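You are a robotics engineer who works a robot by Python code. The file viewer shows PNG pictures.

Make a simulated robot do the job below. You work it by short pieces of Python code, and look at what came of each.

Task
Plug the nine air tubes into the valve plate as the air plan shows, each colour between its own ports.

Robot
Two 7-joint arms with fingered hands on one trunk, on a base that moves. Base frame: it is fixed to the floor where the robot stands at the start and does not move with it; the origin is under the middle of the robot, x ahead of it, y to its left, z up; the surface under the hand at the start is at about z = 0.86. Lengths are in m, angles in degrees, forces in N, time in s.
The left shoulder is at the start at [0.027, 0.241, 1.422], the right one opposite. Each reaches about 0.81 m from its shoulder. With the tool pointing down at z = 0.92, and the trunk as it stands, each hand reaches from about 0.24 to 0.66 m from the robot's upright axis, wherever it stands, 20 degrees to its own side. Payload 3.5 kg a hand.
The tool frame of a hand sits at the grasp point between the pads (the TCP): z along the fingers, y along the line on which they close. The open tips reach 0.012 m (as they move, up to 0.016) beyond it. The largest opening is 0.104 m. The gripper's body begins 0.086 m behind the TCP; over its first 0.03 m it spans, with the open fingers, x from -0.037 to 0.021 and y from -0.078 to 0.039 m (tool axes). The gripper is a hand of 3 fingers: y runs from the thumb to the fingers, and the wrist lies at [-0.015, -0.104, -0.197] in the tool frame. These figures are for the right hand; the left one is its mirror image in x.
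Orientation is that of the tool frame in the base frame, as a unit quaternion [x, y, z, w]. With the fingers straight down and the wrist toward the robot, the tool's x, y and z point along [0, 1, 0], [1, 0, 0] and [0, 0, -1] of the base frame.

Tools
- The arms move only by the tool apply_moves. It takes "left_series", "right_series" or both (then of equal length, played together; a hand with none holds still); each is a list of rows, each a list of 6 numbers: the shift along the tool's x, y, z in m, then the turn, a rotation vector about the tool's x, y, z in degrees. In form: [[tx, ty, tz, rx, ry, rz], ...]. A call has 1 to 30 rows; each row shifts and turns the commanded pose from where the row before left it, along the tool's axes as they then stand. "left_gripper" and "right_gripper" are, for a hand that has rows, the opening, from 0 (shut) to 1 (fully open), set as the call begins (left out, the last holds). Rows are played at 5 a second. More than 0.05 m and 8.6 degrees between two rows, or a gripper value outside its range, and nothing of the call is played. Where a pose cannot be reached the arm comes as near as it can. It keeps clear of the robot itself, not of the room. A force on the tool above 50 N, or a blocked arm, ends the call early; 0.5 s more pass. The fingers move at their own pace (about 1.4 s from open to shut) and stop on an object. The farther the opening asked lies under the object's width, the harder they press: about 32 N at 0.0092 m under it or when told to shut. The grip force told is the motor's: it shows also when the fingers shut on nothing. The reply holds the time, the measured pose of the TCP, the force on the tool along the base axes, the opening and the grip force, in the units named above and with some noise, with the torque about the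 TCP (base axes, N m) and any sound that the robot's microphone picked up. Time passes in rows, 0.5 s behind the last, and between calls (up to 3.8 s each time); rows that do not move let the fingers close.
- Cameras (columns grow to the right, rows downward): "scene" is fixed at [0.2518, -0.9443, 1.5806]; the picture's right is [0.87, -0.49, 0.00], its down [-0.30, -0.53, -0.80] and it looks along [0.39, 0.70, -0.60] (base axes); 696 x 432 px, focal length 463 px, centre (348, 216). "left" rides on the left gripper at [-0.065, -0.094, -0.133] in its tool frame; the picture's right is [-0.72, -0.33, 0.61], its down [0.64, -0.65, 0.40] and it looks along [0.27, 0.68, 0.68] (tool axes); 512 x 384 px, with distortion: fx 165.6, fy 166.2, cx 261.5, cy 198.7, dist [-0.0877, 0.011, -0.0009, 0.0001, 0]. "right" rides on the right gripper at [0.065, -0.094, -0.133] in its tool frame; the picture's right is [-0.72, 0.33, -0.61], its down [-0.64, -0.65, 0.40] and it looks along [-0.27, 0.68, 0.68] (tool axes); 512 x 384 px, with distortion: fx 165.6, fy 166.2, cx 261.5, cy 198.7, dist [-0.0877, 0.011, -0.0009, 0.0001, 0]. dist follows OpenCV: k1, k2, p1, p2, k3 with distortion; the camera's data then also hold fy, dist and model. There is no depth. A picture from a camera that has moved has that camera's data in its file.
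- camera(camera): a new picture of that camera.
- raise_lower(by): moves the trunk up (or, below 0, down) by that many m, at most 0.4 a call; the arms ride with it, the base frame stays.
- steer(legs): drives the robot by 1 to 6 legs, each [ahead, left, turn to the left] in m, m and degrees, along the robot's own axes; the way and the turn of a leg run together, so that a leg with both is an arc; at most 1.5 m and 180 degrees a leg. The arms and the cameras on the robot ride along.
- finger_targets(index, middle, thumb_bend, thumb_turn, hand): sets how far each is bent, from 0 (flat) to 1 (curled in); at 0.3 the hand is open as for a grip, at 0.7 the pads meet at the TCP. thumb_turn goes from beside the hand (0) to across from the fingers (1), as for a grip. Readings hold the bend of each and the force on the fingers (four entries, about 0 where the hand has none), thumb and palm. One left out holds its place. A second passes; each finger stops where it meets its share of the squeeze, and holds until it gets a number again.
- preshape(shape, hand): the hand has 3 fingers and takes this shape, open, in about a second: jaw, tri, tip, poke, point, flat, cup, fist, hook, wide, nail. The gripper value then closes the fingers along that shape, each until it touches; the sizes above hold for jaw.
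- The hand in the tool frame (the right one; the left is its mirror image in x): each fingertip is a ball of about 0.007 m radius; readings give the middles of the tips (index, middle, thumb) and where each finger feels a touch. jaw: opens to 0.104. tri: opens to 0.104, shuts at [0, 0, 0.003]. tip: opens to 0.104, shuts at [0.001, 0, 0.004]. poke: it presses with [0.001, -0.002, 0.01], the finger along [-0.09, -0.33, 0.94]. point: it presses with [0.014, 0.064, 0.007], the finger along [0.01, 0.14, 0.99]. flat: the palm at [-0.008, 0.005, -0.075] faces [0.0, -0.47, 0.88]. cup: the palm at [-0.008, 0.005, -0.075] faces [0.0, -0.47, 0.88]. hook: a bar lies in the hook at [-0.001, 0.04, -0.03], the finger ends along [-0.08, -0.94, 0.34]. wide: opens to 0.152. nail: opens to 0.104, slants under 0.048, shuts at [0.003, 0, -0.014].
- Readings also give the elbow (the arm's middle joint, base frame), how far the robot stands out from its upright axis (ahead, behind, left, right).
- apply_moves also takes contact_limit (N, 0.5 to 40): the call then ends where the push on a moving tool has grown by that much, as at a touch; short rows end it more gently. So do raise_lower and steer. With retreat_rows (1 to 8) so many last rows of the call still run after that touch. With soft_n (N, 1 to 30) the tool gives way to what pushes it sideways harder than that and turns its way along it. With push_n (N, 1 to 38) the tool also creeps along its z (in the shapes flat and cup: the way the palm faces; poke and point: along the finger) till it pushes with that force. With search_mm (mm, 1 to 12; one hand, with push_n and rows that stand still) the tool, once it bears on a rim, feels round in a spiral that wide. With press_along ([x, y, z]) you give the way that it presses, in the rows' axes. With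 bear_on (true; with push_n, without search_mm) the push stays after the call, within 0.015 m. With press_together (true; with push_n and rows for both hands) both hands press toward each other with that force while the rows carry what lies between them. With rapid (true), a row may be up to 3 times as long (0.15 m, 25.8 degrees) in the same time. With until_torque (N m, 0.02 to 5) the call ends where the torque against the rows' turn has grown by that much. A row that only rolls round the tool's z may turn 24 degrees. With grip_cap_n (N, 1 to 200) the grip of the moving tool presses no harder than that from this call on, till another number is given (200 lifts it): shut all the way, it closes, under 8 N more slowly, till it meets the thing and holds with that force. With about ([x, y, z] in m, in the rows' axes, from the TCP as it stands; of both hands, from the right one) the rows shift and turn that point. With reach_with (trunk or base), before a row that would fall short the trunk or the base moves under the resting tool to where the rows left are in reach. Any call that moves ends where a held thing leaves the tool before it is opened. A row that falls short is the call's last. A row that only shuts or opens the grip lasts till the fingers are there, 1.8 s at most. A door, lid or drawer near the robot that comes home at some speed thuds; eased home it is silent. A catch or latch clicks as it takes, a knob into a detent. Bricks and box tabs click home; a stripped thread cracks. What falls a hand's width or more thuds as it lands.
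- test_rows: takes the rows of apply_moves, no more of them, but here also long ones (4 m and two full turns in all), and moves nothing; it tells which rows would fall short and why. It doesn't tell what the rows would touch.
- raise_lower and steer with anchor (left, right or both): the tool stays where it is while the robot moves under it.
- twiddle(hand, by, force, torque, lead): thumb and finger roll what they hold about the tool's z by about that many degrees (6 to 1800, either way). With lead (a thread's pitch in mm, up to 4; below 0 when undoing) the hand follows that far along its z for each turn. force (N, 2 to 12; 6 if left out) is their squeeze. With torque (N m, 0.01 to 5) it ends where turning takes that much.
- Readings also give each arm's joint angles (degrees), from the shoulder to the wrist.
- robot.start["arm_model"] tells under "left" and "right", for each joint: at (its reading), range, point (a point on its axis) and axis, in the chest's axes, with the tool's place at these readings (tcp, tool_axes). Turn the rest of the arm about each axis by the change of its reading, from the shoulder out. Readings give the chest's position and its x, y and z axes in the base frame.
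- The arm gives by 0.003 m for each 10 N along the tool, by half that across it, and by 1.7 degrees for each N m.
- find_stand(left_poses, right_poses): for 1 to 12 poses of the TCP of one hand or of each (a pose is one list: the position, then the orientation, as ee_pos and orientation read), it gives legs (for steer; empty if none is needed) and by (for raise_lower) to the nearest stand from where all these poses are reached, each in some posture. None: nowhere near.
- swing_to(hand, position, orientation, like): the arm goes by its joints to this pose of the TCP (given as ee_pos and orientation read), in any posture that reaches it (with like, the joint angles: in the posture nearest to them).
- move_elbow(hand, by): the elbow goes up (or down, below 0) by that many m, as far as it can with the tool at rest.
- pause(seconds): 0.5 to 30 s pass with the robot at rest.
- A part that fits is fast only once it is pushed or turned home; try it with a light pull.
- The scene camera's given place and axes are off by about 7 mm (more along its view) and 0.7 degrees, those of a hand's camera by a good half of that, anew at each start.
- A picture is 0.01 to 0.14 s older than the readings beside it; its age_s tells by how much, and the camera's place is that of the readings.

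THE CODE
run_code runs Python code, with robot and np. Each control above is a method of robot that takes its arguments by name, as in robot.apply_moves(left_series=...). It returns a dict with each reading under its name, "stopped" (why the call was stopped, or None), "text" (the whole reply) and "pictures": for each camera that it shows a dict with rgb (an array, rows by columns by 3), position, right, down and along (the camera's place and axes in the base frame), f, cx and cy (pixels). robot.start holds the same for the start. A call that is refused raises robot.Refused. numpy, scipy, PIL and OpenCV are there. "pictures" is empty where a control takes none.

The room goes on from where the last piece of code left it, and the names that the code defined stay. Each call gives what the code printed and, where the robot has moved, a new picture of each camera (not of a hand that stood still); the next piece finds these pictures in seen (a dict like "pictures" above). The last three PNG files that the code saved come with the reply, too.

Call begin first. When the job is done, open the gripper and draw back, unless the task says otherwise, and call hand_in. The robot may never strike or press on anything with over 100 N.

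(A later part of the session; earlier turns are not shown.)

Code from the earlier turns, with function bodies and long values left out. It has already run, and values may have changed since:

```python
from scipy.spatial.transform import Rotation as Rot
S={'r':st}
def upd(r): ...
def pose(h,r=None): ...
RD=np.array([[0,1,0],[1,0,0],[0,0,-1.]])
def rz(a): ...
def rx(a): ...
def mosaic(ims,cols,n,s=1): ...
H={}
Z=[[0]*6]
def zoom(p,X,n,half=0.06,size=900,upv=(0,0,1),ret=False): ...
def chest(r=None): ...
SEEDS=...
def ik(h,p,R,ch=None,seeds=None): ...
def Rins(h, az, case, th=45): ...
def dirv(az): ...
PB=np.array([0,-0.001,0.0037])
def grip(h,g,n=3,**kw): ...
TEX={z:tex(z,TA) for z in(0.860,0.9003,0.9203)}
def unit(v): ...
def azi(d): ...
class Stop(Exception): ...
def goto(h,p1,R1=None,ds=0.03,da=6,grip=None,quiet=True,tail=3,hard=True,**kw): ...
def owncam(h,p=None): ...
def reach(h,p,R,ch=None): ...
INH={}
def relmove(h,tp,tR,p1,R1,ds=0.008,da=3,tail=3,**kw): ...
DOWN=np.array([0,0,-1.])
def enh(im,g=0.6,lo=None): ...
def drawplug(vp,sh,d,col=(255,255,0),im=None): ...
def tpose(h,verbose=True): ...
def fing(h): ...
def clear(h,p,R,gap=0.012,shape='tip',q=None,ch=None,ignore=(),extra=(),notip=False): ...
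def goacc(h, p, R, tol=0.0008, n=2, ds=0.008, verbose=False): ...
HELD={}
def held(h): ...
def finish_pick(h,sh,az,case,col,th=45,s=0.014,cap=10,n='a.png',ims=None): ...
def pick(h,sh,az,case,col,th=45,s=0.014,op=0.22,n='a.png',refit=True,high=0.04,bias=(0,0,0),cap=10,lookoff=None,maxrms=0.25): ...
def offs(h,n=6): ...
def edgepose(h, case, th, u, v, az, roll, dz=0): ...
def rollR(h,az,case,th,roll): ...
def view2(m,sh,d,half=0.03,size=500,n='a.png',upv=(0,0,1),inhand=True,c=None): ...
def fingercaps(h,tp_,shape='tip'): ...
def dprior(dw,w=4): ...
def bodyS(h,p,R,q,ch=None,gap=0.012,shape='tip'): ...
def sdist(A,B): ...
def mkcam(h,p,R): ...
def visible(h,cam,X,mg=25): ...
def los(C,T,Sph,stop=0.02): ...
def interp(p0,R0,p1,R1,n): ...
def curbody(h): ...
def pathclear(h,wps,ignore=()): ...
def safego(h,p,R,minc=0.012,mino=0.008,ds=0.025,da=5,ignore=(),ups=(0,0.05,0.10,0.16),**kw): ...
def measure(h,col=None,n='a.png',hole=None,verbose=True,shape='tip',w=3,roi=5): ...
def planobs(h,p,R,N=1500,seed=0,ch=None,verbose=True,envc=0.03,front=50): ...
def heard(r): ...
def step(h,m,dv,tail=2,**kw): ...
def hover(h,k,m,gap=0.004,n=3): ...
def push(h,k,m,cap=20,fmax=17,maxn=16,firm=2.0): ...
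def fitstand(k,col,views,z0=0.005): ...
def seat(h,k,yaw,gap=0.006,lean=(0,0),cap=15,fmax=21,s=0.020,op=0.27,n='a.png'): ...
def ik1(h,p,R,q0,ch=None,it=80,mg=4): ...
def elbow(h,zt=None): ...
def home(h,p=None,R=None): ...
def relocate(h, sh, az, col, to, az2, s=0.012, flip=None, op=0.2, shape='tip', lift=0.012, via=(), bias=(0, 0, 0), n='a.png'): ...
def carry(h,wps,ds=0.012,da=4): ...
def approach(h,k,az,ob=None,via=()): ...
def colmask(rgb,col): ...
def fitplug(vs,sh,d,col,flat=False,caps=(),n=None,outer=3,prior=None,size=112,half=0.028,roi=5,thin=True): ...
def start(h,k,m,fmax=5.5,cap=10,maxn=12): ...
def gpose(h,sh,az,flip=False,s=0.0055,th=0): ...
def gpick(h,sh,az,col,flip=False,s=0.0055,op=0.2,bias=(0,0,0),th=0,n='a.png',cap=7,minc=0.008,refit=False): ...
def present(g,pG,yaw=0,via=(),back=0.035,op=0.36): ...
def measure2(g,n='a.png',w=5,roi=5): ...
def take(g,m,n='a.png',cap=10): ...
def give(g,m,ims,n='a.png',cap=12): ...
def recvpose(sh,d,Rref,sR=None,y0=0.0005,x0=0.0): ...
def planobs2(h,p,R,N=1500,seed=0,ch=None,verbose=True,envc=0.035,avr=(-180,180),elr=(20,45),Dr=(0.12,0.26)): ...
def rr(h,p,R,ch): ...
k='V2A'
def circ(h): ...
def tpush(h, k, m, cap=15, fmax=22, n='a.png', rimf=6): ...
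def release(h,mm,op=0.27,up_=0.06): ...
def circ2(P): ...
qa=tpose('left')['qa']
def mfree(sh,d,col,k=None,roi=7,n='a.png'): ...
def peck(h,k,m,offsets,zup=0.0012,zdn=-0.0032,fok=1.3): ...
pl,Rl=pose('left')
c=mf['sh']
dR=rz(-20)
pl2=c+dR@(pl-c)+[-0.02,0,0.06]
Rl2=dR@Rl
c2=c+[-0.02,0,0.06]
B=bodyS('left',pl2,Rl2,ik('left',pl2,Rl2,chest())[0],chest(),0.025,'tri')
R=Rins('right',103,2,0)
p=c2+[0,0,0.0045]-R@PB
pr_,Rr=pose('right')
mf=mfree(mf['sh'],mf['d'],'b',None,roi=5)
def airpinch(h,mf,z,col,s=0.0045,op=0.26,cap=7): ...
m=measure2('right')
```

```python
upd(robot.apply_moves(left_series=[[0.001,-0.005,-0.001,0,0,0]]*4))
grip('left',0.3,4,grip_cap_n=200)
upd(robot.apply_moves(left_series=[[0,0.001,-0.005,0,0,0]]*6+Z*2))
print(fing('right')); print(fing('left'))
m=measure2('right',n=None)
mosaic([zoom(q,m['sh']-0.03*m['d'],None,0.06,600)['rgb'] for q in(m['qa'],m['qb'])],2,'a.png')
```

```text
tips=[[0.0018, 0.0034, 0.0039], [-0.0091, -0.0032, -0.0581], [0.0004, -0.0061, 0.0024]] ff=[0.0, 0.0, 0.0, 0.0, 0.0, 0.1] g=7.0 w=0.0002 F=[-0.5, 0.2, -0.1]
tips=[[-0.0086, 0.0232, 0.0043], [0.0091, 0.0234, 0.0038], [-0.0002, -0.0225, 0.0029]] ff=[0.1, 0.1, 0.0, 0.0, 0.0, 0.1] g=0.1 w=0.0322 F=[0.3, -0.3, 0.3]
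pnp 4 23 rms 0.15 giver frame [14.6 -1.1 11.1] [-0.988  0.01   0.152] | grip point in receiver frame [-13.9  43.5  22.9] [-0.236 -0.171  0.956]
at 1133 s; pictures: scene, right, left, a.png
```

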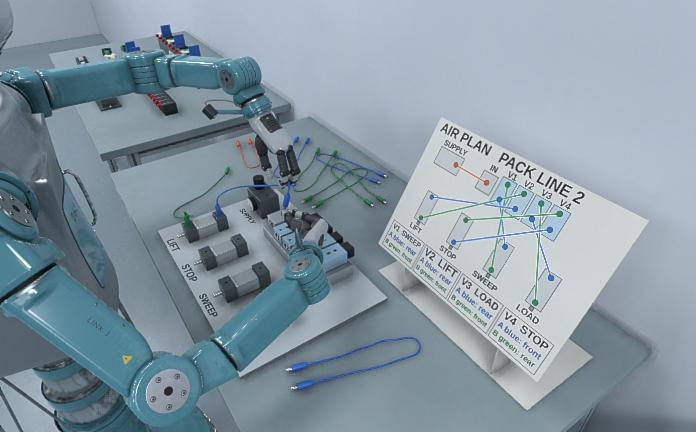

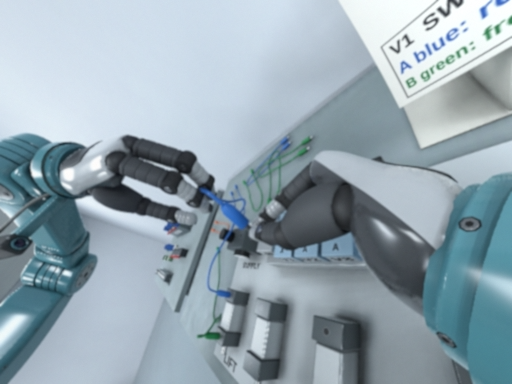

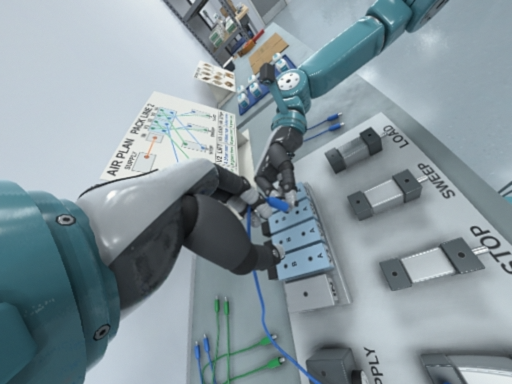

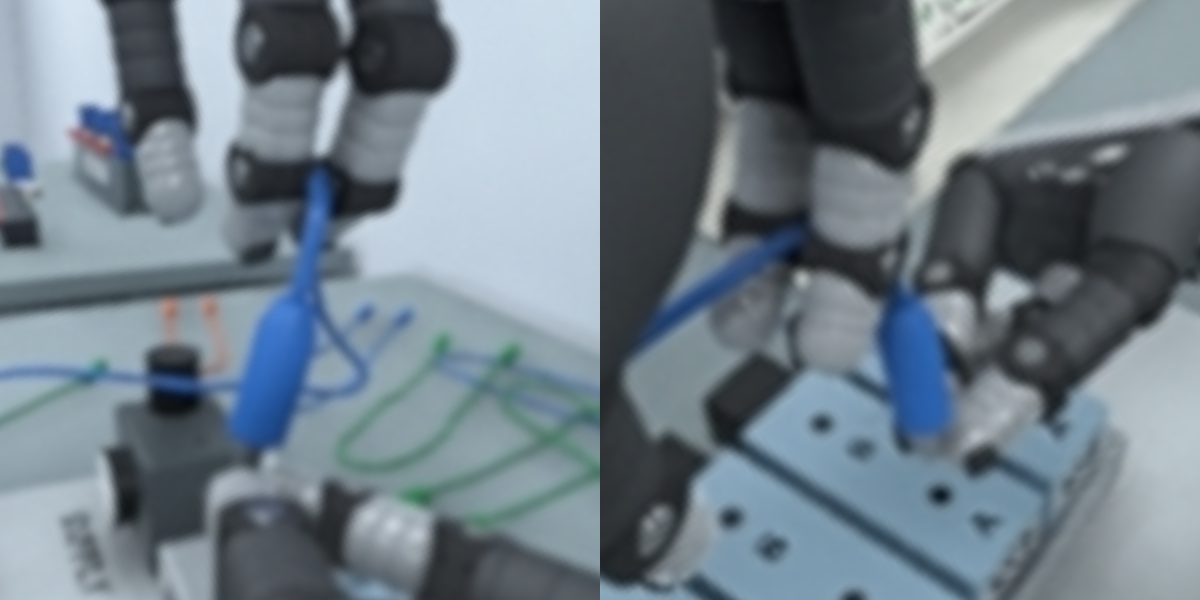

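```python
HELD.pop('right',None)
grip('right',0.26,4,grip_cap_n=200)
upd(robot.apply_moves(right_series=[[0,0,-0.01,0,0,0]]*4+Z*3))
mf=mfree(m['sh'],m['d'],'b',None,roi=9); mf=mfree(mf['sh'],mf['d'],'b',None,roi=5)
airpinch('right',mf,dirv(103),'b',s=0.0065)
m=measure2('right',n=None)
print(S['r']['left_bend'])
r=upd(robot.finger_targets(middle=0.35,hand='left')); print(fing('left')); print(fing('right'))
m=measure2('right',n=None)
mosaic([zoom(q,m['sh']-0.03*m['d'],None,0.06,600)['rgb'] for q in(m['qa'],m['qb'])],2,'a.png')
```

```text
sh [ 0.5412 -0.1998  1.0239] d [-0.103 -0.337 -0.936] rms 0.12 
sh [ 0.5412 -0.1998  1.024 ] d [-0.103 -0.337 -0.936] rms 0.12 
sh [ 0.541  -0.1995  1.0246] d [-0.13  -0.345 -0.929] rms 0.13 
sh [ 0.5407 -0.1994  1.0239] d [-0.108 -0.321 -0.941] rms 0.14 
plug in frame [-1.   0.2 -0.4]
tips=[[0.0005, 0.0088, 0.0043], [-0.008, -0.0019, -0.0582], [0.0002, -0.0132, 0.0028]] ff=[7.4, 0.0, 0.1, 0.0, 7.4, 0.1] g=6.9 w=0.0036 F=[1.1, -0.2, 0.2]
contact offset mm (index,thumb) [-0.2  1. ] plug offset ~0.8 gap 22.0 Tn [3.7 3.6] Cn [3.9 2.6] Ty [ 4.9 -8.2] [7.5, 0.0, 0.1, 0.0, 7.3, 0.0]
pnp 7 26 rms 0.15 giver frame [-5.3 -1.4  2.5] [-0.951 -0.001 -0.309] | grip point in receiver frame [-11.9  54.1  17.3] [-0.229  0.299  0.926]
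[0.58, 0.58, 0.58, 1.0]
tips=[[-0.0086, 0.0232, 0.0043], [0.0111, 0.0522, 0.0038], [-0.0002, -0.0225, 0.0029]] ff=[0.0, 0.0, 0.0, 0.0, 0.0, 0.0] g=0.2 w=0.0319 F=[0.0, 0.1, 0.1]
tips=[[0.0005, 0.0088, 0.0043], [-0.008, -0.0019, -0.0582], [0.0002, -0.0132, 0.0028]] ff=[7.7, 0.0, 0.0, 0.0, 7.7, 0.0] g=6.9 w=0.0036 F=[0.3, 0.0, 0.5]
pnp 7 25 rms 0.15 giver frame [-6.5 -1.2  1.3] [-0.943  0.004 -0.331] | grip point in receiver frame [-12.1  54.8  18.7] [-0.226  0.322  0.919]
at 1151 s; pictures: scene, right, a.png
```

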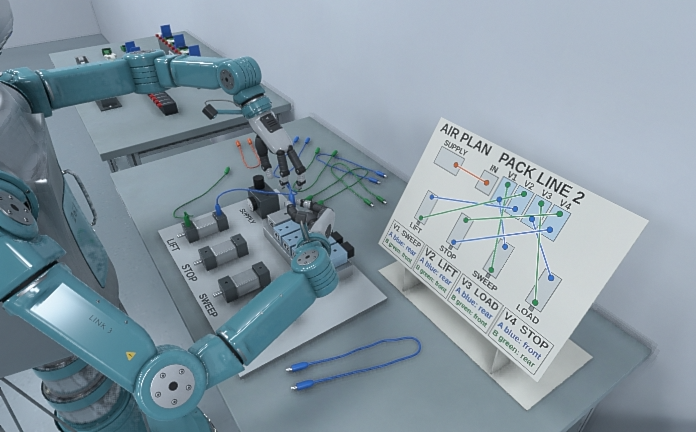

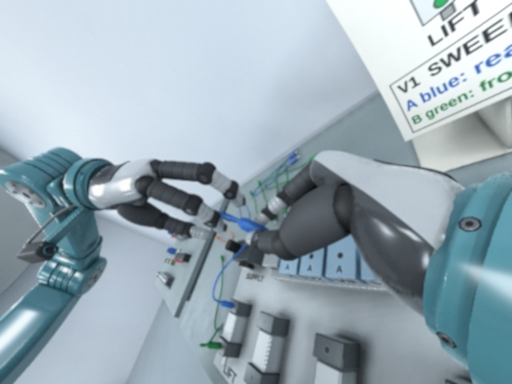

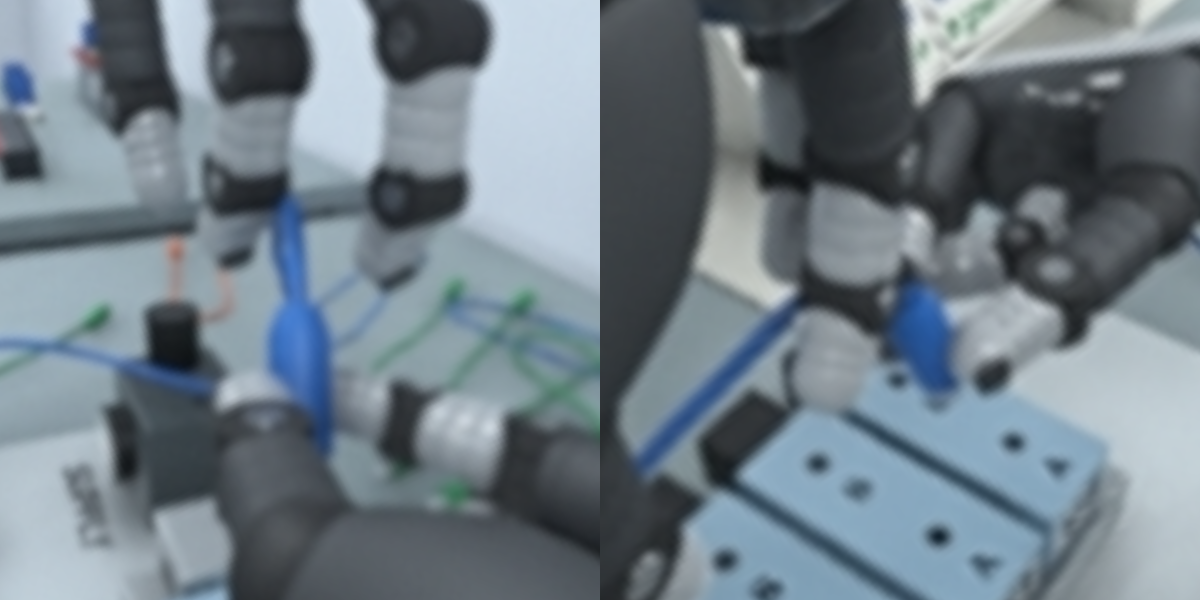

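```python
upd(robot.apply_moves(left_series=[[0,0,-0.005,0,0,0]]*7+Z*2)); print(fing('right'))
if not held('right'): raise Stop('lost')
upd(robot.preshape(shape='tri',hand='left')); grip('left',0.3,4,grip_cap_n=200)
m=measure2('right',n=None)
SR=0.0215
Rref=rz(-75)@RD
p,R=recvpose(m['sh'],m['d'],Rref)
print(reach('left',p,R),np.round(R,2))
relmove('left',m['tp'],m['tR'],p-0.035*R[:,2],R,ds=0.008)
m=measure2('right',n=None); print(fing('right'))
mosaic([drawplug(zoom(q,m['sh']-0.03*m['d'],None,0.06,600),m['sh'],m['d']) for q in(m['qa'],m['qb'])],2,'a.png')
```

```text
tips=[[0.0005, 0.0088, 0.0043], [-0.0085, -0.0012, -0.0587], [0.0013, -0.0123, 0.0031]] ff=[7.4, 0.1, 0.1, 0.1, 7.5, 0.0] g=7.3 w=0.003 F=[-0.1, -0.2, 0.1]
pnp 7 27 rms 0.16 giver frame [-5.7 -1.4  2. ] [-0.941 -0.    -0.339] | grip point in receiver frame [-12.2  54.2  52.2] [-0.23   0.329  0.916]
35 [[ 0.94  0.32 -0.12]
 [ 0.25 -0.89 -0.38]
 [-0.22  0.33 -0.92]]
pnp 8 21 rms 0.16 giver frame [-6.4 -1.4  1.9] [-0.949  0.011 -0.316] | grip point in receiver frame [-1.2  0.8 42.4] [ 0.005 -0.028  1.   ]
tips=[[0.0005, 0.0088, 0.0043], [-0.0085, -0.0012, -0.0587], [0.0011, -0.013, 0.003]] ff=[7.6, 0.0, 0.0, 0.0, 7.6, 0.0] g=7.1 w=0.0029 F=[0.7, -0.2, -0.2]
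at 1160 s; pictures: scene, left, a.png
```

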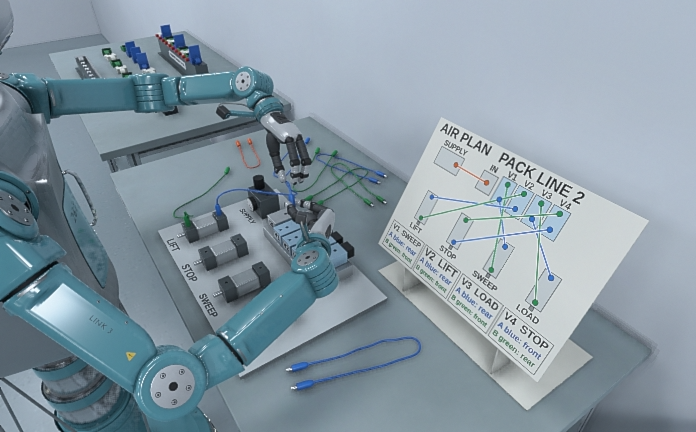

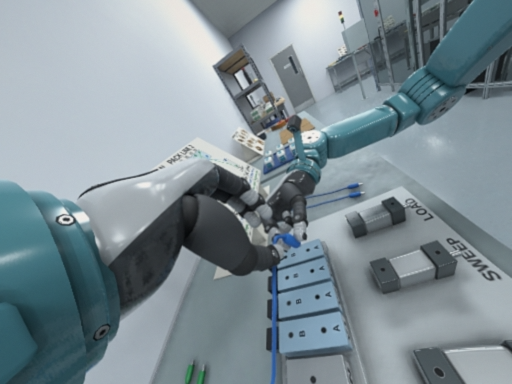

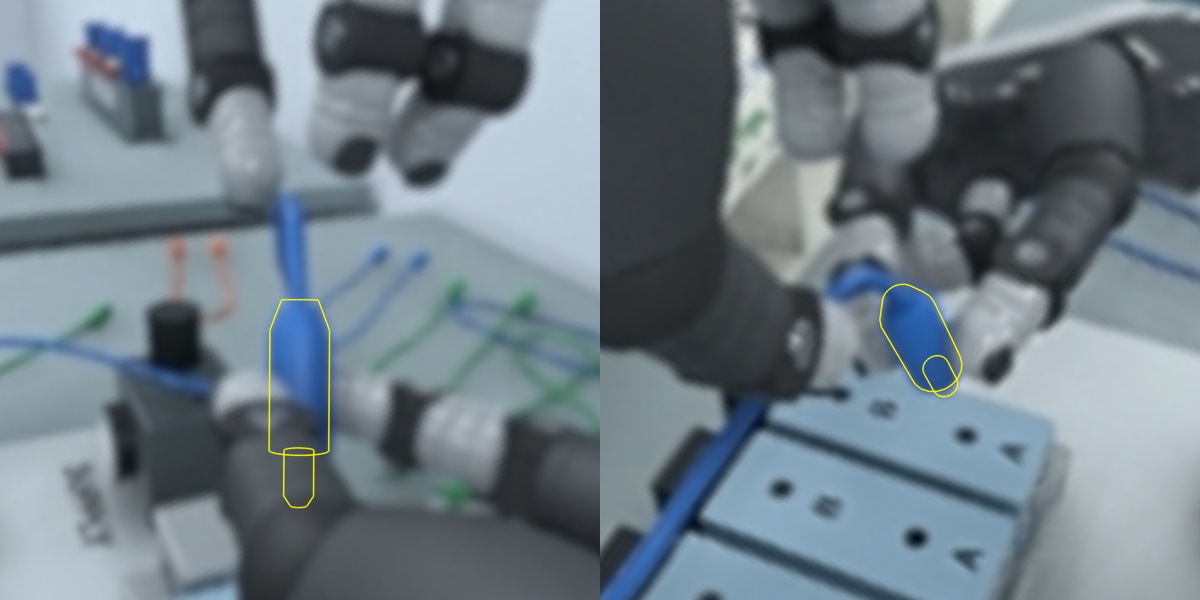

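```python
grip('left',0.24,3)
m,ims=take('right',m)
print(circ('left'),S['r']['left_touch'])
```

```text
pnp 8 16 rms 0.18 giver frame [-4.6 -1.3  3.3] [-0.961  0.015 -0.277] | grip point in receiver frame [ 0.9  1.2 12.2] [ 0.009 -0.042  0.999]
pnp 7 16 rms 0.19 giver frame [-4.  -1.3  4.4] [-0.965  0.058 -0.256] | grip point in receiver frame [-0.  -0.4  4.1] [ 0.039 -0.017  0.999]
recv tips=[[-0.0086, 0.0099, 0.0045], [0.0084, -0.0008, 0.0024], [0.0005, -0.0102, 0.003]] ff=[3.6, 0.1, 0.0, 0.1, 0.0, 0.0] g=4.5 w=0.0001 F=[-0.4, 0.1, 3.0]
giver [7.7, 0.0, 0.1, 0.1, 8.1, 0.0]
recv tips=[[-0.0086, 0.01, 0.0052], [0.0084, -0.0008, 0.0024], [0.0006, -0.0098, 0.0025]] ff=[5.0, 0.3, 0.0, 0.0, 0.8, 0.1] g=5.8 w=0.0 F=[-0.4, 0.4, 2.5]
Traceback (most recent call last):
  File "code132", line 2, in <module>
    m,ims=take('right',m)
          ~~~~^^^^^^^^^^^
  File "code97", line 17, in take
    if min(ff[0],ff[1],ff[4])<0.6: raise Stop('receiver grip uneven')
                                   ^^^^^^^^^^^^^^^^^^^^^^^^^^^^^^^^^^
Stop: receiver grip uneven
at 1172 s; pictures: scene, left, a.png
```

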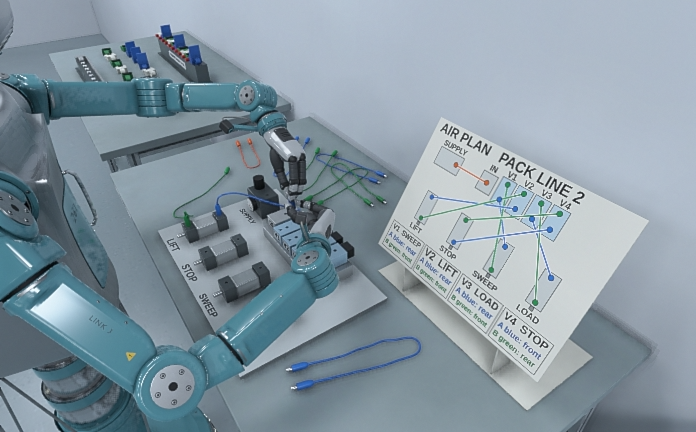

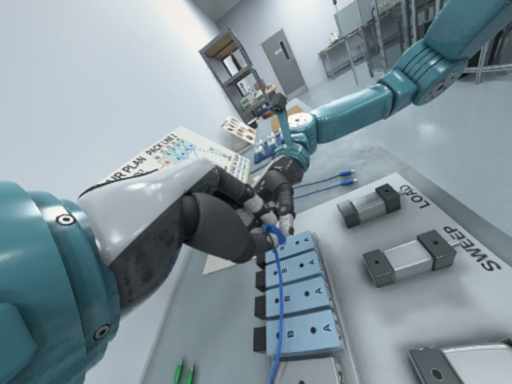

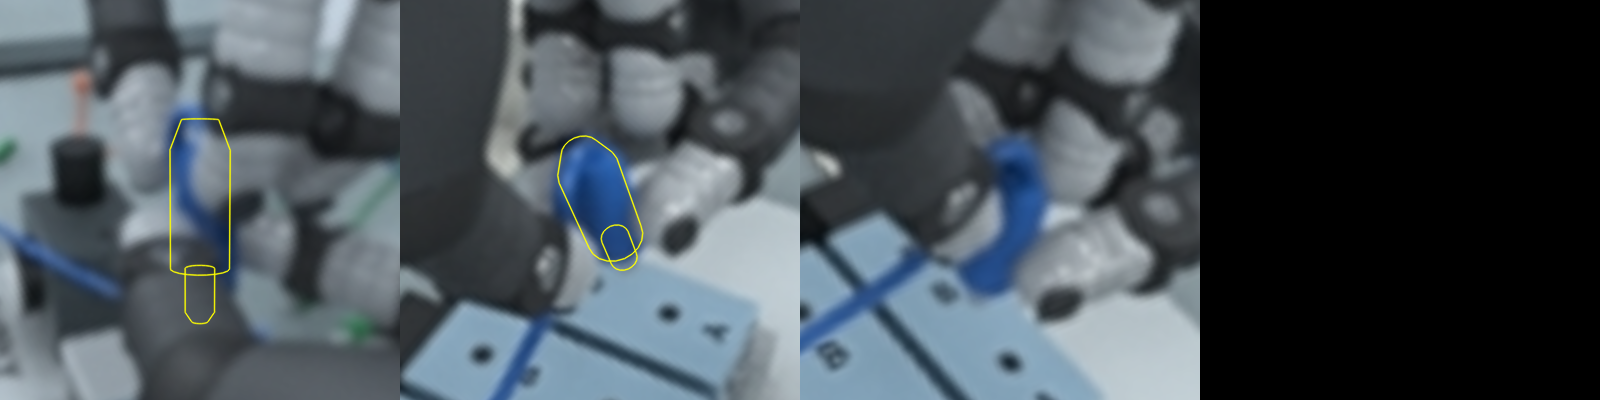

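```python
print(S['r']['left_touch'],S['r']['right_touch'],fing('right'))
m=measure2('right',n=None,w=2,roi=7)
mosaic([enh(zoom(q,m['sh']-0.014*m['d'],None,0.035,600)['rgb']) for q in(m['qa'],m['qb'])]+[drawplug(zoom(q,m['sh']-0.014*m['d'],None,0.035,600),m['sh'],m['d']) for q in(m['qa'],m['qb'])],2,'a.png')
TG=np.array(S['r']['right_fingertips']); print('giver tips in recv frame',np.round((m['gp']+TG@m['gR'].T-m['tp'])@m['tR']*1e3,1),np.round(m['tR'].T@m['gR'],2))
```

```text
[[-0.0063, 0.0071, 0.006], [0.0032, -0.0012, 0.006], [-0.0029, -0.004, 0.0056]] [[-0.0002, 0.004, 0.0043], None, [-0.0014, -0.0081, 0.0022]] tips=[[0.0005, 0.0088, 0.0043], [-0.0085, -0.0012, -0.0587], [-0.0027, -0.0141, 0.0031]] ff=[7.6, 0.0, 0.1, 0.0, 8.0, 0.1] g=7.2 w=0.0042 F=[-0.2, 0.3, 0.0]
pnp 7 15 rms 0.16 giver frame [-5.8 -1.8  5. ] [-0.987  0.088 -0.137] | grip point in receiver frame [-1.   0.7  6.5] [ 0.072 -0.138  0.988]
giver tips in recv frame [[ 11.    0.6  21.1]
 [ -1.4  58.3  46.9]
 [-11.9   0.1  24. ]] [[ 0.01  1.    0.04]
 [ 0.28  0.03 -0.96]
 [-0.96  0.02 -0.28]]
at 1172 s; pictures: a.png
```

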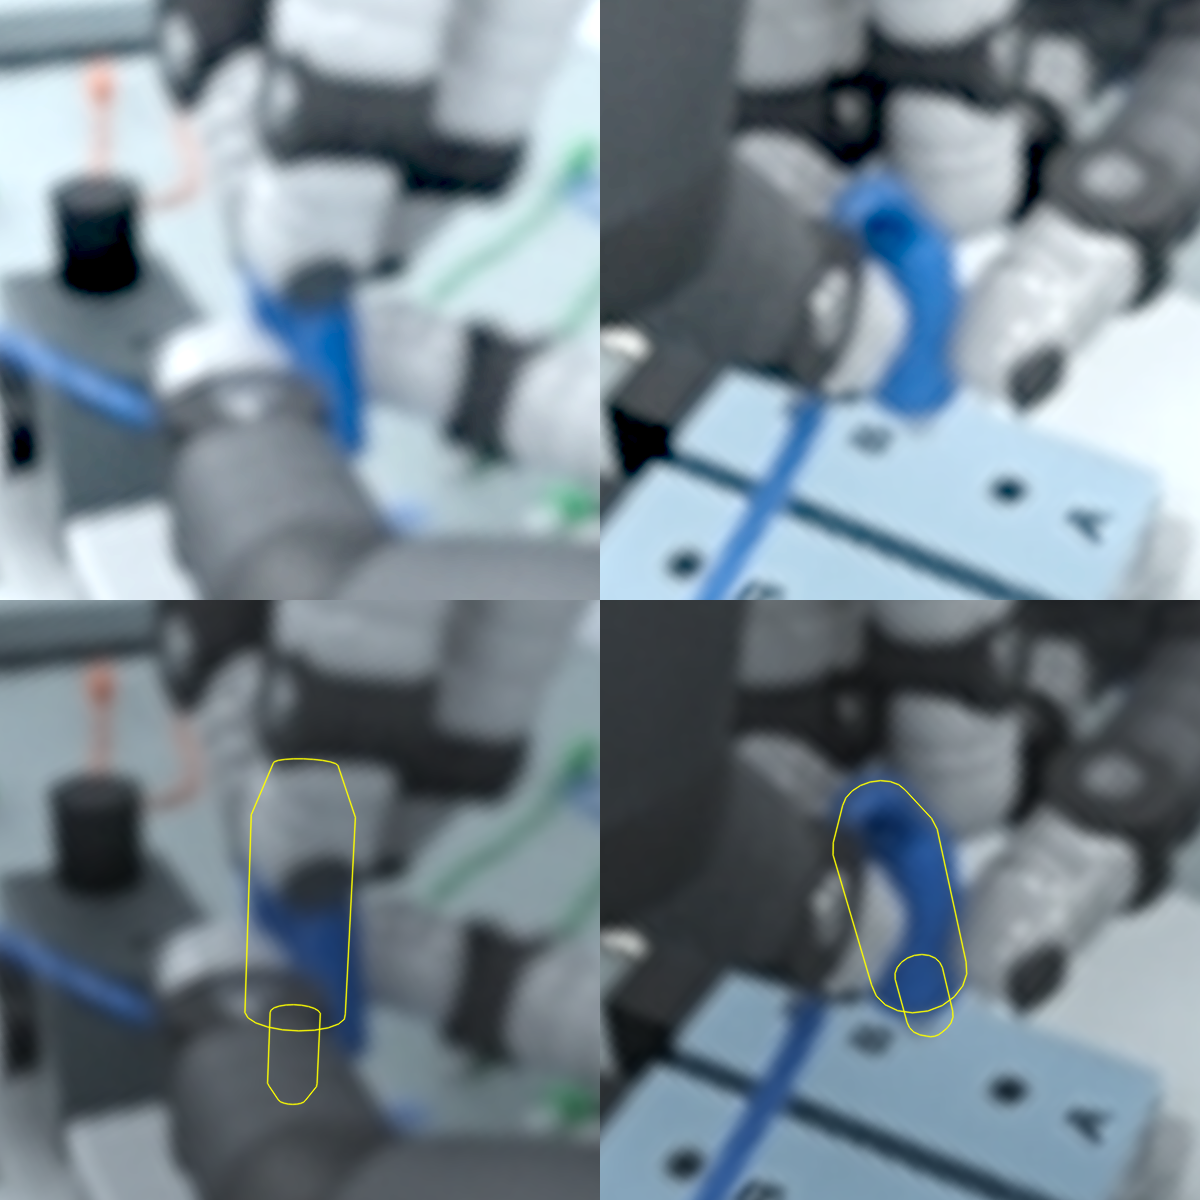

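```python
X0={'left':0.0018,'right':0.0}
grip('left',0.2,4,grip_cap_n=200); print(fing('right'))
m=measure2('right',n=None,w=3,roi=6)
TG=np.array(S['r']['right_fingertips'])[[0,2]]; TG=(m['gp']+TG@m['gR'].T-m['tp'])@m['tR']; print(np.round(TG*1e3,1))
upd(robot.apply_moves(left_series=[[-0.002,0,0,0,0,0]]+Z*2))
m=measure2('right',n=None,w=3,roi=6)
TG=np.array(S['r']['right_fingertips'])[[0,2]]; TG=(m['gp']+TG@m['gR'].T-m['tp'])@m['tR']; print(np.round(TG*1e3,1))
r=grip('left',0.0,9,grip_cap_n=4); print('recv',fing('left'),circ2(r['left_fingertips'])); print('giver',fing('right'))
qa=owncam('left'); mosaic(m['ims']+[zoom(qa,[0,0,0.008],None,0.035,400,upv=(0,0,-1))['rgb']],3,'a.png')
```

```text
tips=[[0.0005, 0.0088, 0.0043], [-0.0085, -0.0012, -0.0587], [-0.0015, -0.0137, 0.0035]] ff=[8.0, 0.0, 0.1, 0.1, 8.0, 0.0] g=7.3 w=0.0042 F=[0.2, -1.0, -0.1]
Traceback (most recent call last):
  File "code134", line 3, in <module>
    m=measure2('right',n=None,w=3,roi=6)
  File "code96", line 4, in measure2
    qa,_=pnp(look(g),verbose=False); qb,_=pnp(look(h),verbose=False)
         ~~~^^^^^^^^^^^^^^^^^^^^^^^
  File "code23", line 37, in pnp
    o=findpatch(qq,cc,hs,w+0.001)
  File "code23", line 15, in findpatch
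    T=TG[c[2]][i0-a:i0+a+1,j0-b:j0+b+1]
      ~~^^^^^^
IndexError: only integers, slices (`:`), ellipsis (`...`), numpy.newaxis (`None`) and integer or boolean arrays are valid indices
at 1174 s; pictures: scene, left
```

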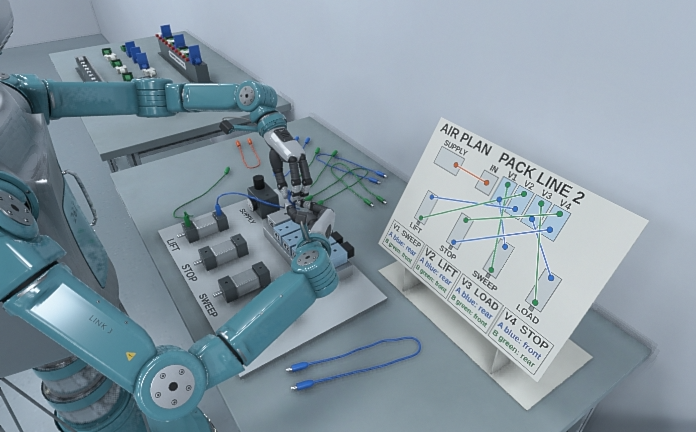

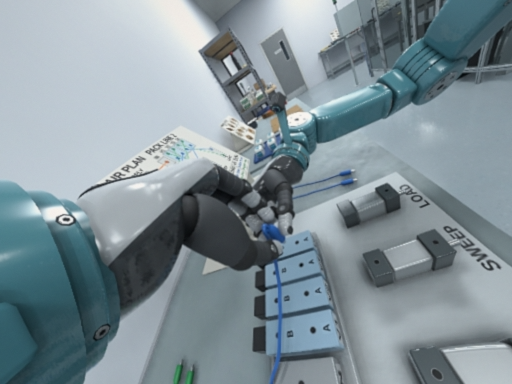

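```python
TG={z:TEX[z].mean(2).astype(np.float32) for z in TEX}
import types,dis
def gl(code):
    s={i.argval for i in dis.get_instructions(code) if i.opname=='LOAD_GLOBAL'}
    for c_ in code.co_consts:
        if isinstance(c_,types.CodeType): s|=gl(c_)
    return s
_u=set()
for n_,f_ in list(globals().items()):
    if isinstance(f_,types.FunctionType) and f_.__code__.co_filename.startswith('code'): _u|=gl(f_.__code__)
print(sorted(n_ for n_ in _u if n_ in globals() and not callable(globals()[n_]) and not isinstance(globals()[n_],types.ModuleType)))
def gtips(m,g):
    t_=np.array(S['r'][g+'_fingertips'])[[0,2]]; return np.round((m['gp']+t_@m['gR'].T-m['tp'])@m['tR']*1e3,1).tolist()
m=measure2('right',n=None,w=3,roi=6); print(gtips(m,'right'))
upd(robot.apply_moves(left_series=[[-0.002,0,0,0,0,0]]+Z*2))
m=measure2('right',n=None,w=3,roi=6); print(gtips(m,'right'))
r=grip('left',0.0,9,grip_cap_n=4); print('recv',fing('left'),circ2(r['left_fingertips'])); print('giver',fing('right'))
qa=owncam('left'); mosaic(m['ims']+[zoom(qa,[0,0,0.008],None,0.035,400,upv=(0,0,-1))['rgb']],3,'a.png')
```

```text
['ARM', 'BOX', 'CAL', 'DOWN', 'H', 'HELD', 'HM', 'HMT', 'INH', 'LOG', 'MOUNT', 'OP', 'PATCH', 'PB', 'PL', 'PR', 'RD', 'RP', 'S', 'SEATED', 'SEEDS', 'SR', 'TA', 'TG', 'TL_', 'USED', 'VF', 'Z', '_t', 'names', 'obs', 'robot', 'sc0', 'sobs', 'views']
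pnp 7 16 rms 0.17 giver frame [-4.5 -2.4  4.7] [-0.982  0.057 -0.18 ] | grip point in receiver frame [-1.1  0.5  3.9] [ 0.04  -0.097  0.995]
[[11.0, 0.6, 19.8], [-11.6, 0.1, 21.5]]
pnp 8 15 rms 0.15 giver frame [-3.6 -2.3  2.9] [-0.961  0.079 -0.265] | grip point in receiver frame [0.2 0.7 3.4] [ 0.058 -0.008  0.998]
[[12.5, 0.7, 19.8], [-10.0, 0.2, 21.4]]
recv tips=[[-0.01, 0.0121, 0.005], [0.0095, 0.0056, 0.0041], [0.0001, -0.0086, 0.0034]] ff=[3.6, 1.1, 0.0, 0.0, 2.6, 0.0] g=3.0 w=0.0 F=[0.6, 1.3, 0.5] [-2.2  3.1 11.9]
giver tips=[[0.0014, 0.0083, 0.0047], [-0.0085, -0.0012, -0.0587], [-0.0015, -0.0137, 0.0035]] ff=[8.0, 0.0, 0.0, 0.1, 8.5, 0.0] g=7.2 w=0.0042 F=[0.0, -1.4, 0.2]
at 1177 s; pictures: scene, left, a.png
```

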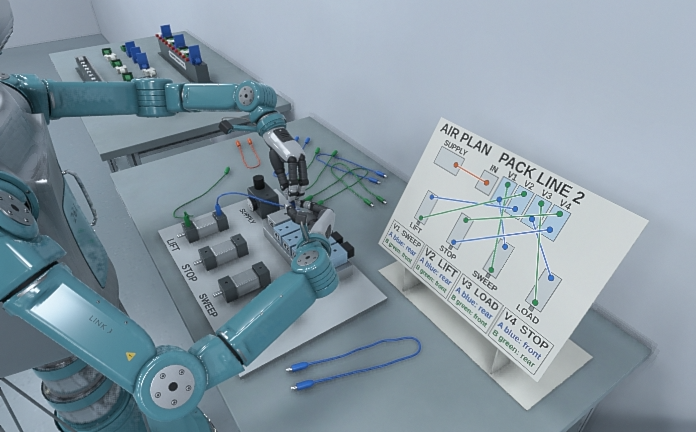

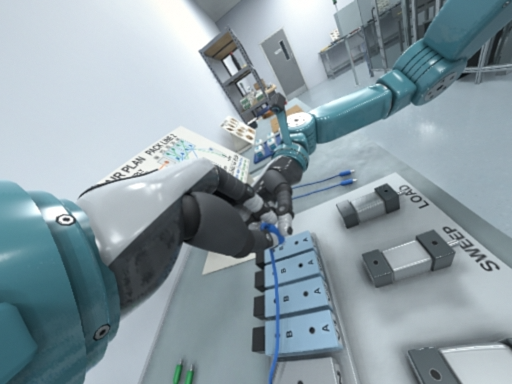

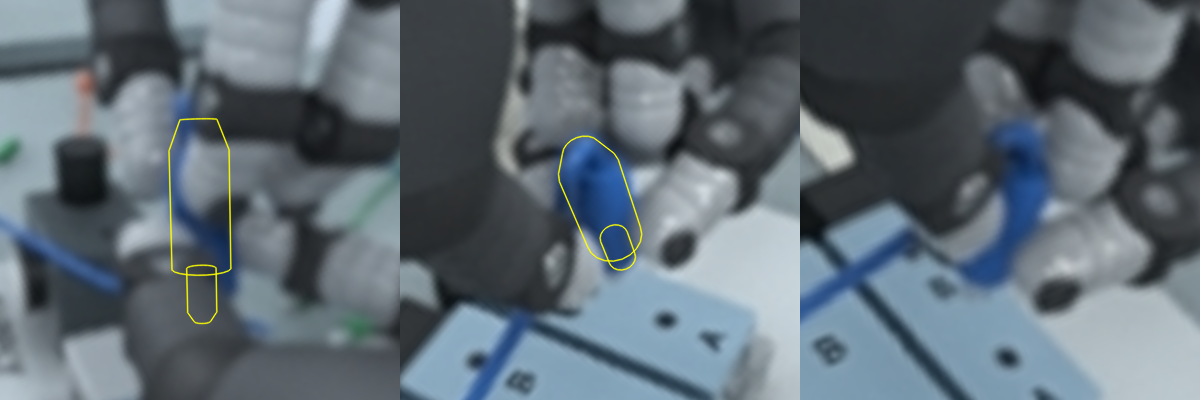

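```python
X0['left']=0.0022
grip('left',0.2,4,grip_cap_n=200)
upd(robot.apply_moves(left_series=[[-0.0022,0.001,0,0,0,0]]+Z*2))
m=measure2('right',n=None,w=3,roi=6); print(gtips(m,'right'))
r=grip('left',0.0,9,grip_cap_n=4); print('recv',fing('left'),circ2(r['left_fingertips'])); print('giver',fing('right'))
qa=owncam('left'); mosaic(m['ims']+[zoom(qa,[0,0,0.008],None,0.035,400,upv=(0,0,-1))['rgb']],3,'a.png')
```

```text
pnp 8 16 rms 0.16 giver frame [-1.9 -2.7  2.1] [-0.929  0.102 -0.355] | grip point in receiver frame [ 1.3 -0.5  1.3] [0.079 0.088 0.993]
[[14.0, 0.1, 18.0], [-8.0, -0.3, 20.7]]
recv tips=[[-0.0099, 0.0078, 0.0035], [0.0089, 0.0068, 0.0052], [-0.0007, -0.0115, 0.0033]] ff=[2.6, 5.6, 0.0, 0.0, 3.0, 0.0] g=4.1 w=0.0027 F=[1.4, -2.0, 1.8] [-0.9  0.3 11.8]
giver tips=[[0.0014, 0.0083, 0.0047], [-0.0085, -0.0012, -0.0587], [-0.0015, -0.0137, 0.0035]] ff=[7.7, 0.1, 0.1, 0.0, 8.3, 0.1] g=6.6 w=0.0042 F=[-1.7, 1.0, -0.2]
at 1182 s; pictures: scene, a.png
```

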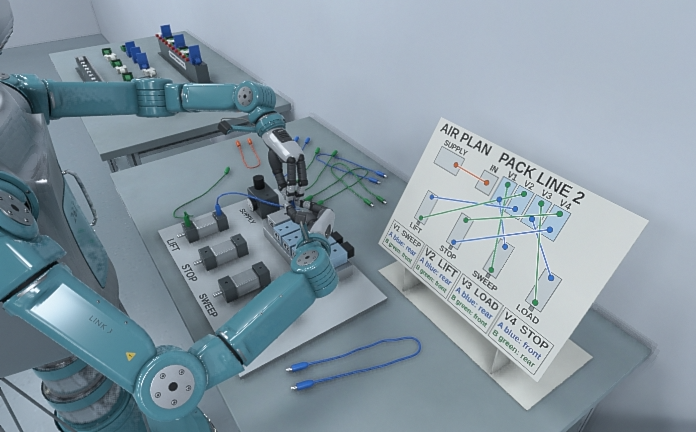

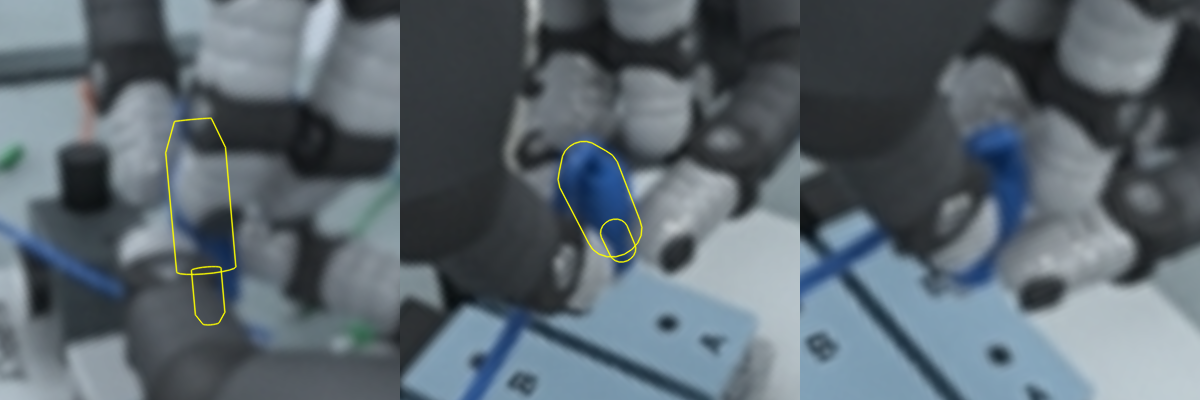

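```python
give('right',m,m['ims'],cap=10); print(circ2(S['r']['left_fingertips']))
h='left'; INH[h]=(np.array([0.002,0.0005,0.0245]),np.array([0,0,1.]))
if not held(h): raise Stop('lost')
pr_,Rr=pose('right'); goto('right',pr_-0.04*Rr[:,2]+[0,0,0.02],Rr,tail=0)
R=rz(-55)@RD; p=H[k]+[0,0,0.052]
ob=planobs2(h,H[k]+[0,0,0.045],R,avr=(20,130),Dr=(0.12,0.2))
carry(h,[(p+[0,0,0.025],R),(p,R)])
safego('right',ob[0],ob[1])
m=measure(h,hole=k,shape='tri')
print(fing(h),circ2(S['r']['left_fingertips']))
```

```text
recv tips=[[-0.0097, 0.0074, 0.0043], [0.0088, 0.006, 0.0043], [0.0005, -0.01, 0.0033]] ff=[5.5, 6.0, 0.1, 0.2, 8.9, 0.0] g=9.7 w=0.001 F=[-1.0, 0.5, 0.3]
[-0.9  0.9 11. ]
obs score 0.248 av 62 (own -21) el 32 D 0.175 nf 15 margin 50 [ 0.6351 -0.3055  0.963 ] [ 0.42 -0.32 -0.85] 62
carried [5.7, 6.2, 0.0, 0.0, 8.8, 0.0] [0.4, -0.1, 0.1]
pnp 15 14 d [-0.127  0.288 -0.949] rms 0.093 inhand [ 4.4 -4.5 28.3] [ 0.061 -0.307  0.95 ] ('tip-hole mm', array([-2. ,  9.9, 12.7]))
tips=[[-0.0097, 0.0074, 0.0043], [0.0095, 0.0059, 0.0033], [0.0005, -0.01, 0.0033]] ff=[5.7, 6.2, 0.0, 0.0, 8.9, 0.1] g=10.1 w=0.0009 F=[0.2, -0.1, -0.4] [-0.5  1.1 11.1]
at 1196 s; pictures: scene, right, left, a.png
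```

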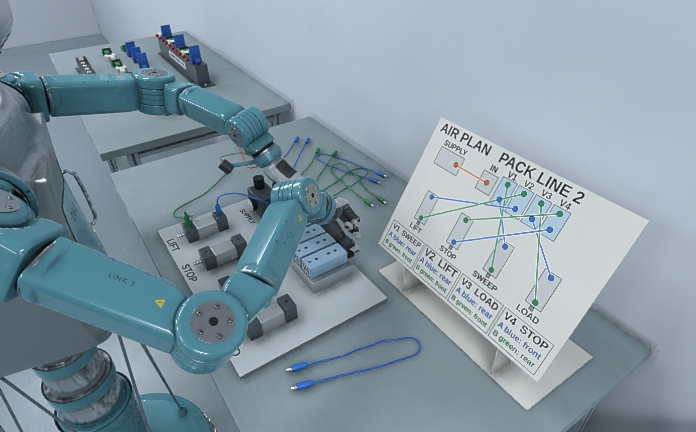

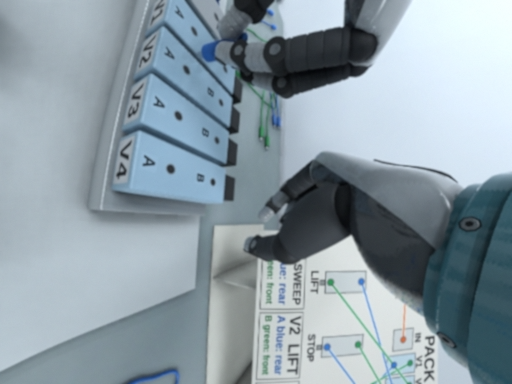

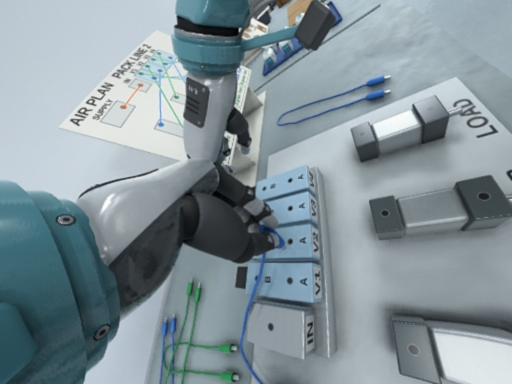

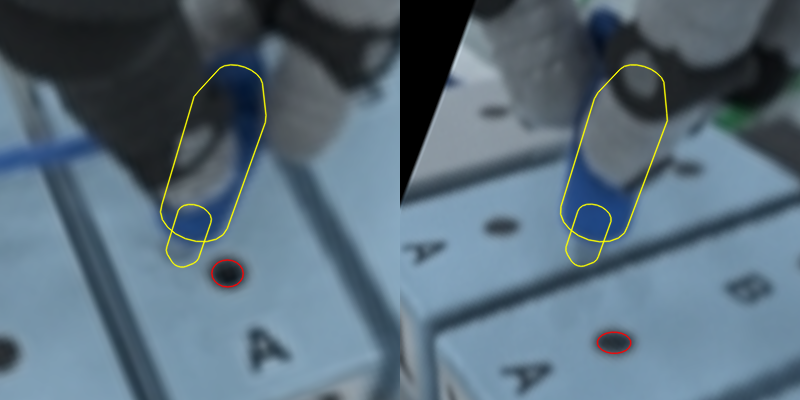

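```python
pl,Rl=pose('left'); pr_,Rr=pose('right')
Rl2=rz(-75)@rx(0)@RD; 
# tilt the left hand so that the plug points down and 12 deg toward the right hand
dW=unit(np.array([0,0,-1.0])-0.2*dirv(103)); dcur=Rl2@INH['left'][1]
Rl2=Rot.from_rotvec(unit(np.cross(dcur,dW))*np.arccos(dcur@dW)).as_matrix()@Rl2
pl2=np.array([0.535,-0.18,1.04]); print(reach('left',pl2,Rl2))
carry('left',[(pl+[0,0,0.03],Rl),(pl2,Rl2)])
shW=pl2+Rl2@INH['left'][0]
R=Rins('right',103,2,0); grip('right',0.26,grip_cap_n=200)
safego('right',shW+[0,0,0.005]-R@PB-0.05*R[:,2],R)
mf=mfree(shW,dW,'b',None,roi=6); print(fing('left'))
```

```text
44
carried [5.7, 6.1, 0.1, 0.1, 8.5, 0.0] [-0.1, 0.5, -0.4]
sh [ 0.5404 -0.1868  1.0119] d [ 0.185 -0.27  -0.945] rms 0.14 
tips=[[-0.0097, 0.0074, 0.0043], [0.0095, 0.0059, 0.0033], [0.0005, -0.01, 0.0033]] ff=[5.7, 6.2, 0.0, 0.0, 8.5, 0.0] g=9.6 w=0.0004 F=[-0.4, 0.9, -0.5]
at 1206 s; pictures: scene, right, left, a.png
```

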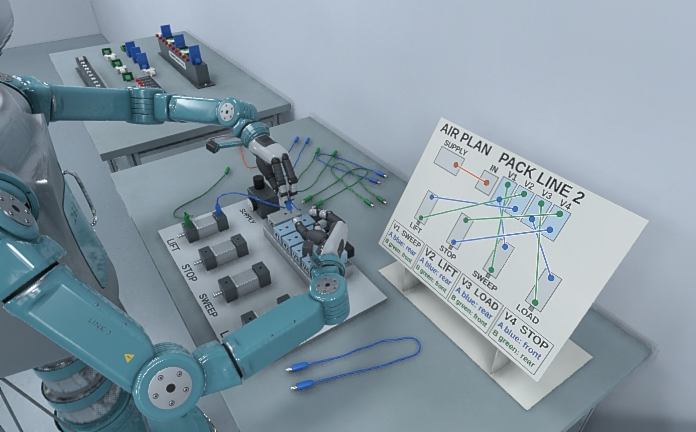

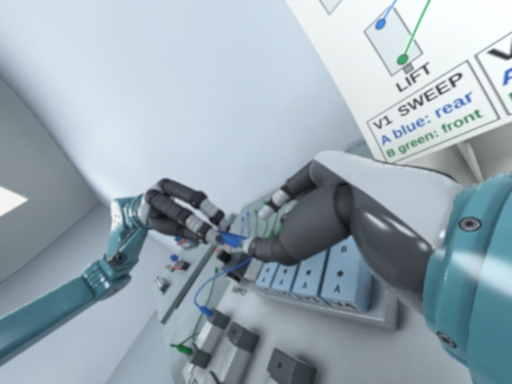

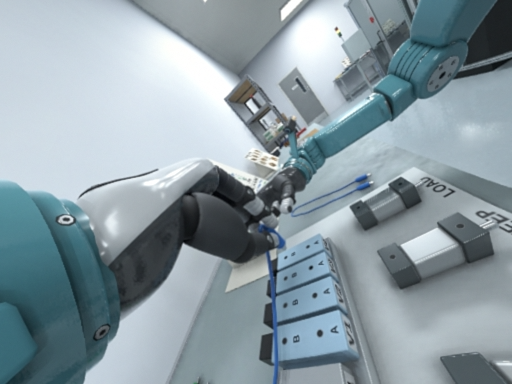

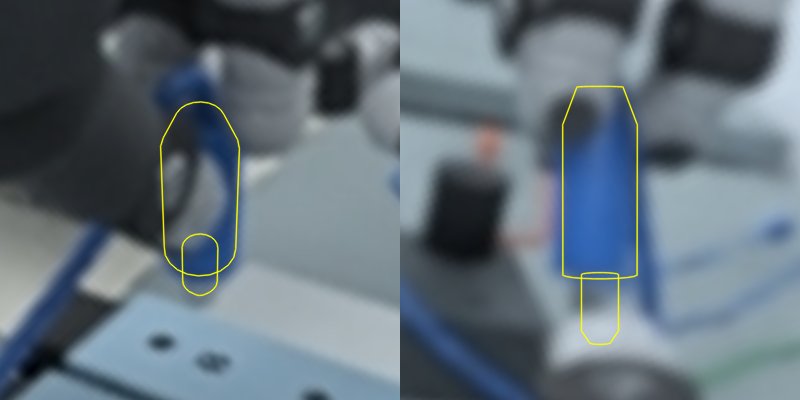

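```python
def pinchat(h,sh,d,z,col,s=0.005,cap=7):
    z=unit(z); x=unit(d-(d@z)*z)*(-1 if h=='right' else 1); R=np.stack([x,np.cross(z,x),z],1); p=sh-s*d-R@PB
    mm=tpose(h,False); relmove(h,mm['tp'],mm['tR'],p-0.015*z,R,ds=0.006)
    mm=tpose(h,False); relmove(h,mm['tp'],mm['tR'],p,R,ds=0.005)
    mm=goacc(h,p,R,tol=0.0005,n=3)
    grip(h,0.0,8,grip_cap_n=5); grip(h,0.0,2,grip_cap_n=cap); print(fing(h))
    d=R.T@d; INH[h]=(PB+s*d,d); HELD[h]=dict(case=2,th=np.degrees(np.arcsin(d[2])),col=col); offs(h,3)
ml=tpose('left',False); shW=ml['tp']+ml['tR']@INH['left'][0]; dW=ml['tR']@INH['left'][1]; print(shW,dW)
mosaic([drawplug(zoom(q,shW-0.012*dW,None,0.032,400),shW,dW) for q in(mf['left']['qa'],mf['right']['qa'])],2,'b.png')
pinchat('right',shW,dW,dirv(103),'b',s=0.005)
if not held('right'): raise Stop('not held')
grip('left',0.3,4,grip_cap_n=200); HELD.pop('left',None); print(fing('right'))
upd(robot.apply_moves(left_series=[[0,0,-0.005,0,0,0]]*5+Z*2)); print(fing('right'))
m=measure2('right')
```

```text
[ 0.5388 -0.1857  1.0124] [ 0.0463 -0.1891 -0.9809]
tips=[[0.0011, 0.0102, 0.0046], [-0.0086, -0.0016, -0.0581], [-0.0005, -0.0125, 0.0045]] ff=[6.4, 0.1, 0.0, 0.0, 8.0, 0.0] g=7.4 w=0.0029 F=[-1.1, -1.0, -0.4]
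contact offset mm (index,thumb) [1.  0.2] plug offset ~1.2 gap 22.7 Tn [5.3 4.7] Cn [4.3 4.5] Ty [ 6.2 -7.1] [6.4, 0.1, 0.0, 0.0, 8.0, 0.1]
tips=[[0.0007, 0.0109, 0.0046], [-0.0089, -0.0019, -0.0589], [0.0008, -0.011, 0.0035]] ff=[7.3, 0.1, 0.0, 0.0, 8.1, 0.0] g=7.2 w=0.0046 F=[0.6, 0.2, 1.3]
tips=[[0.0007, 0.0109, 0.0046], [-0.0089, -0.0019, -0.0589], [0.0008, -0.011, 0.0035]] ff=[7.3, 0.0, 0.0, 0.0, 8.0, 0.0] g=7.0 w=0.0046 F=[-0.1, -0.3, -0.2]
pnp 7 20 rms 0.18 giver frame [-2.9  0.1  5.9] [-0.981 -0.008 -0.196] | grip point in receiver frame [ 4.4 -0.8 30.2] [ 0.057 -0.31   0.949]
at 1217 s; pictures: scene, right, left, b.png, a.png
```

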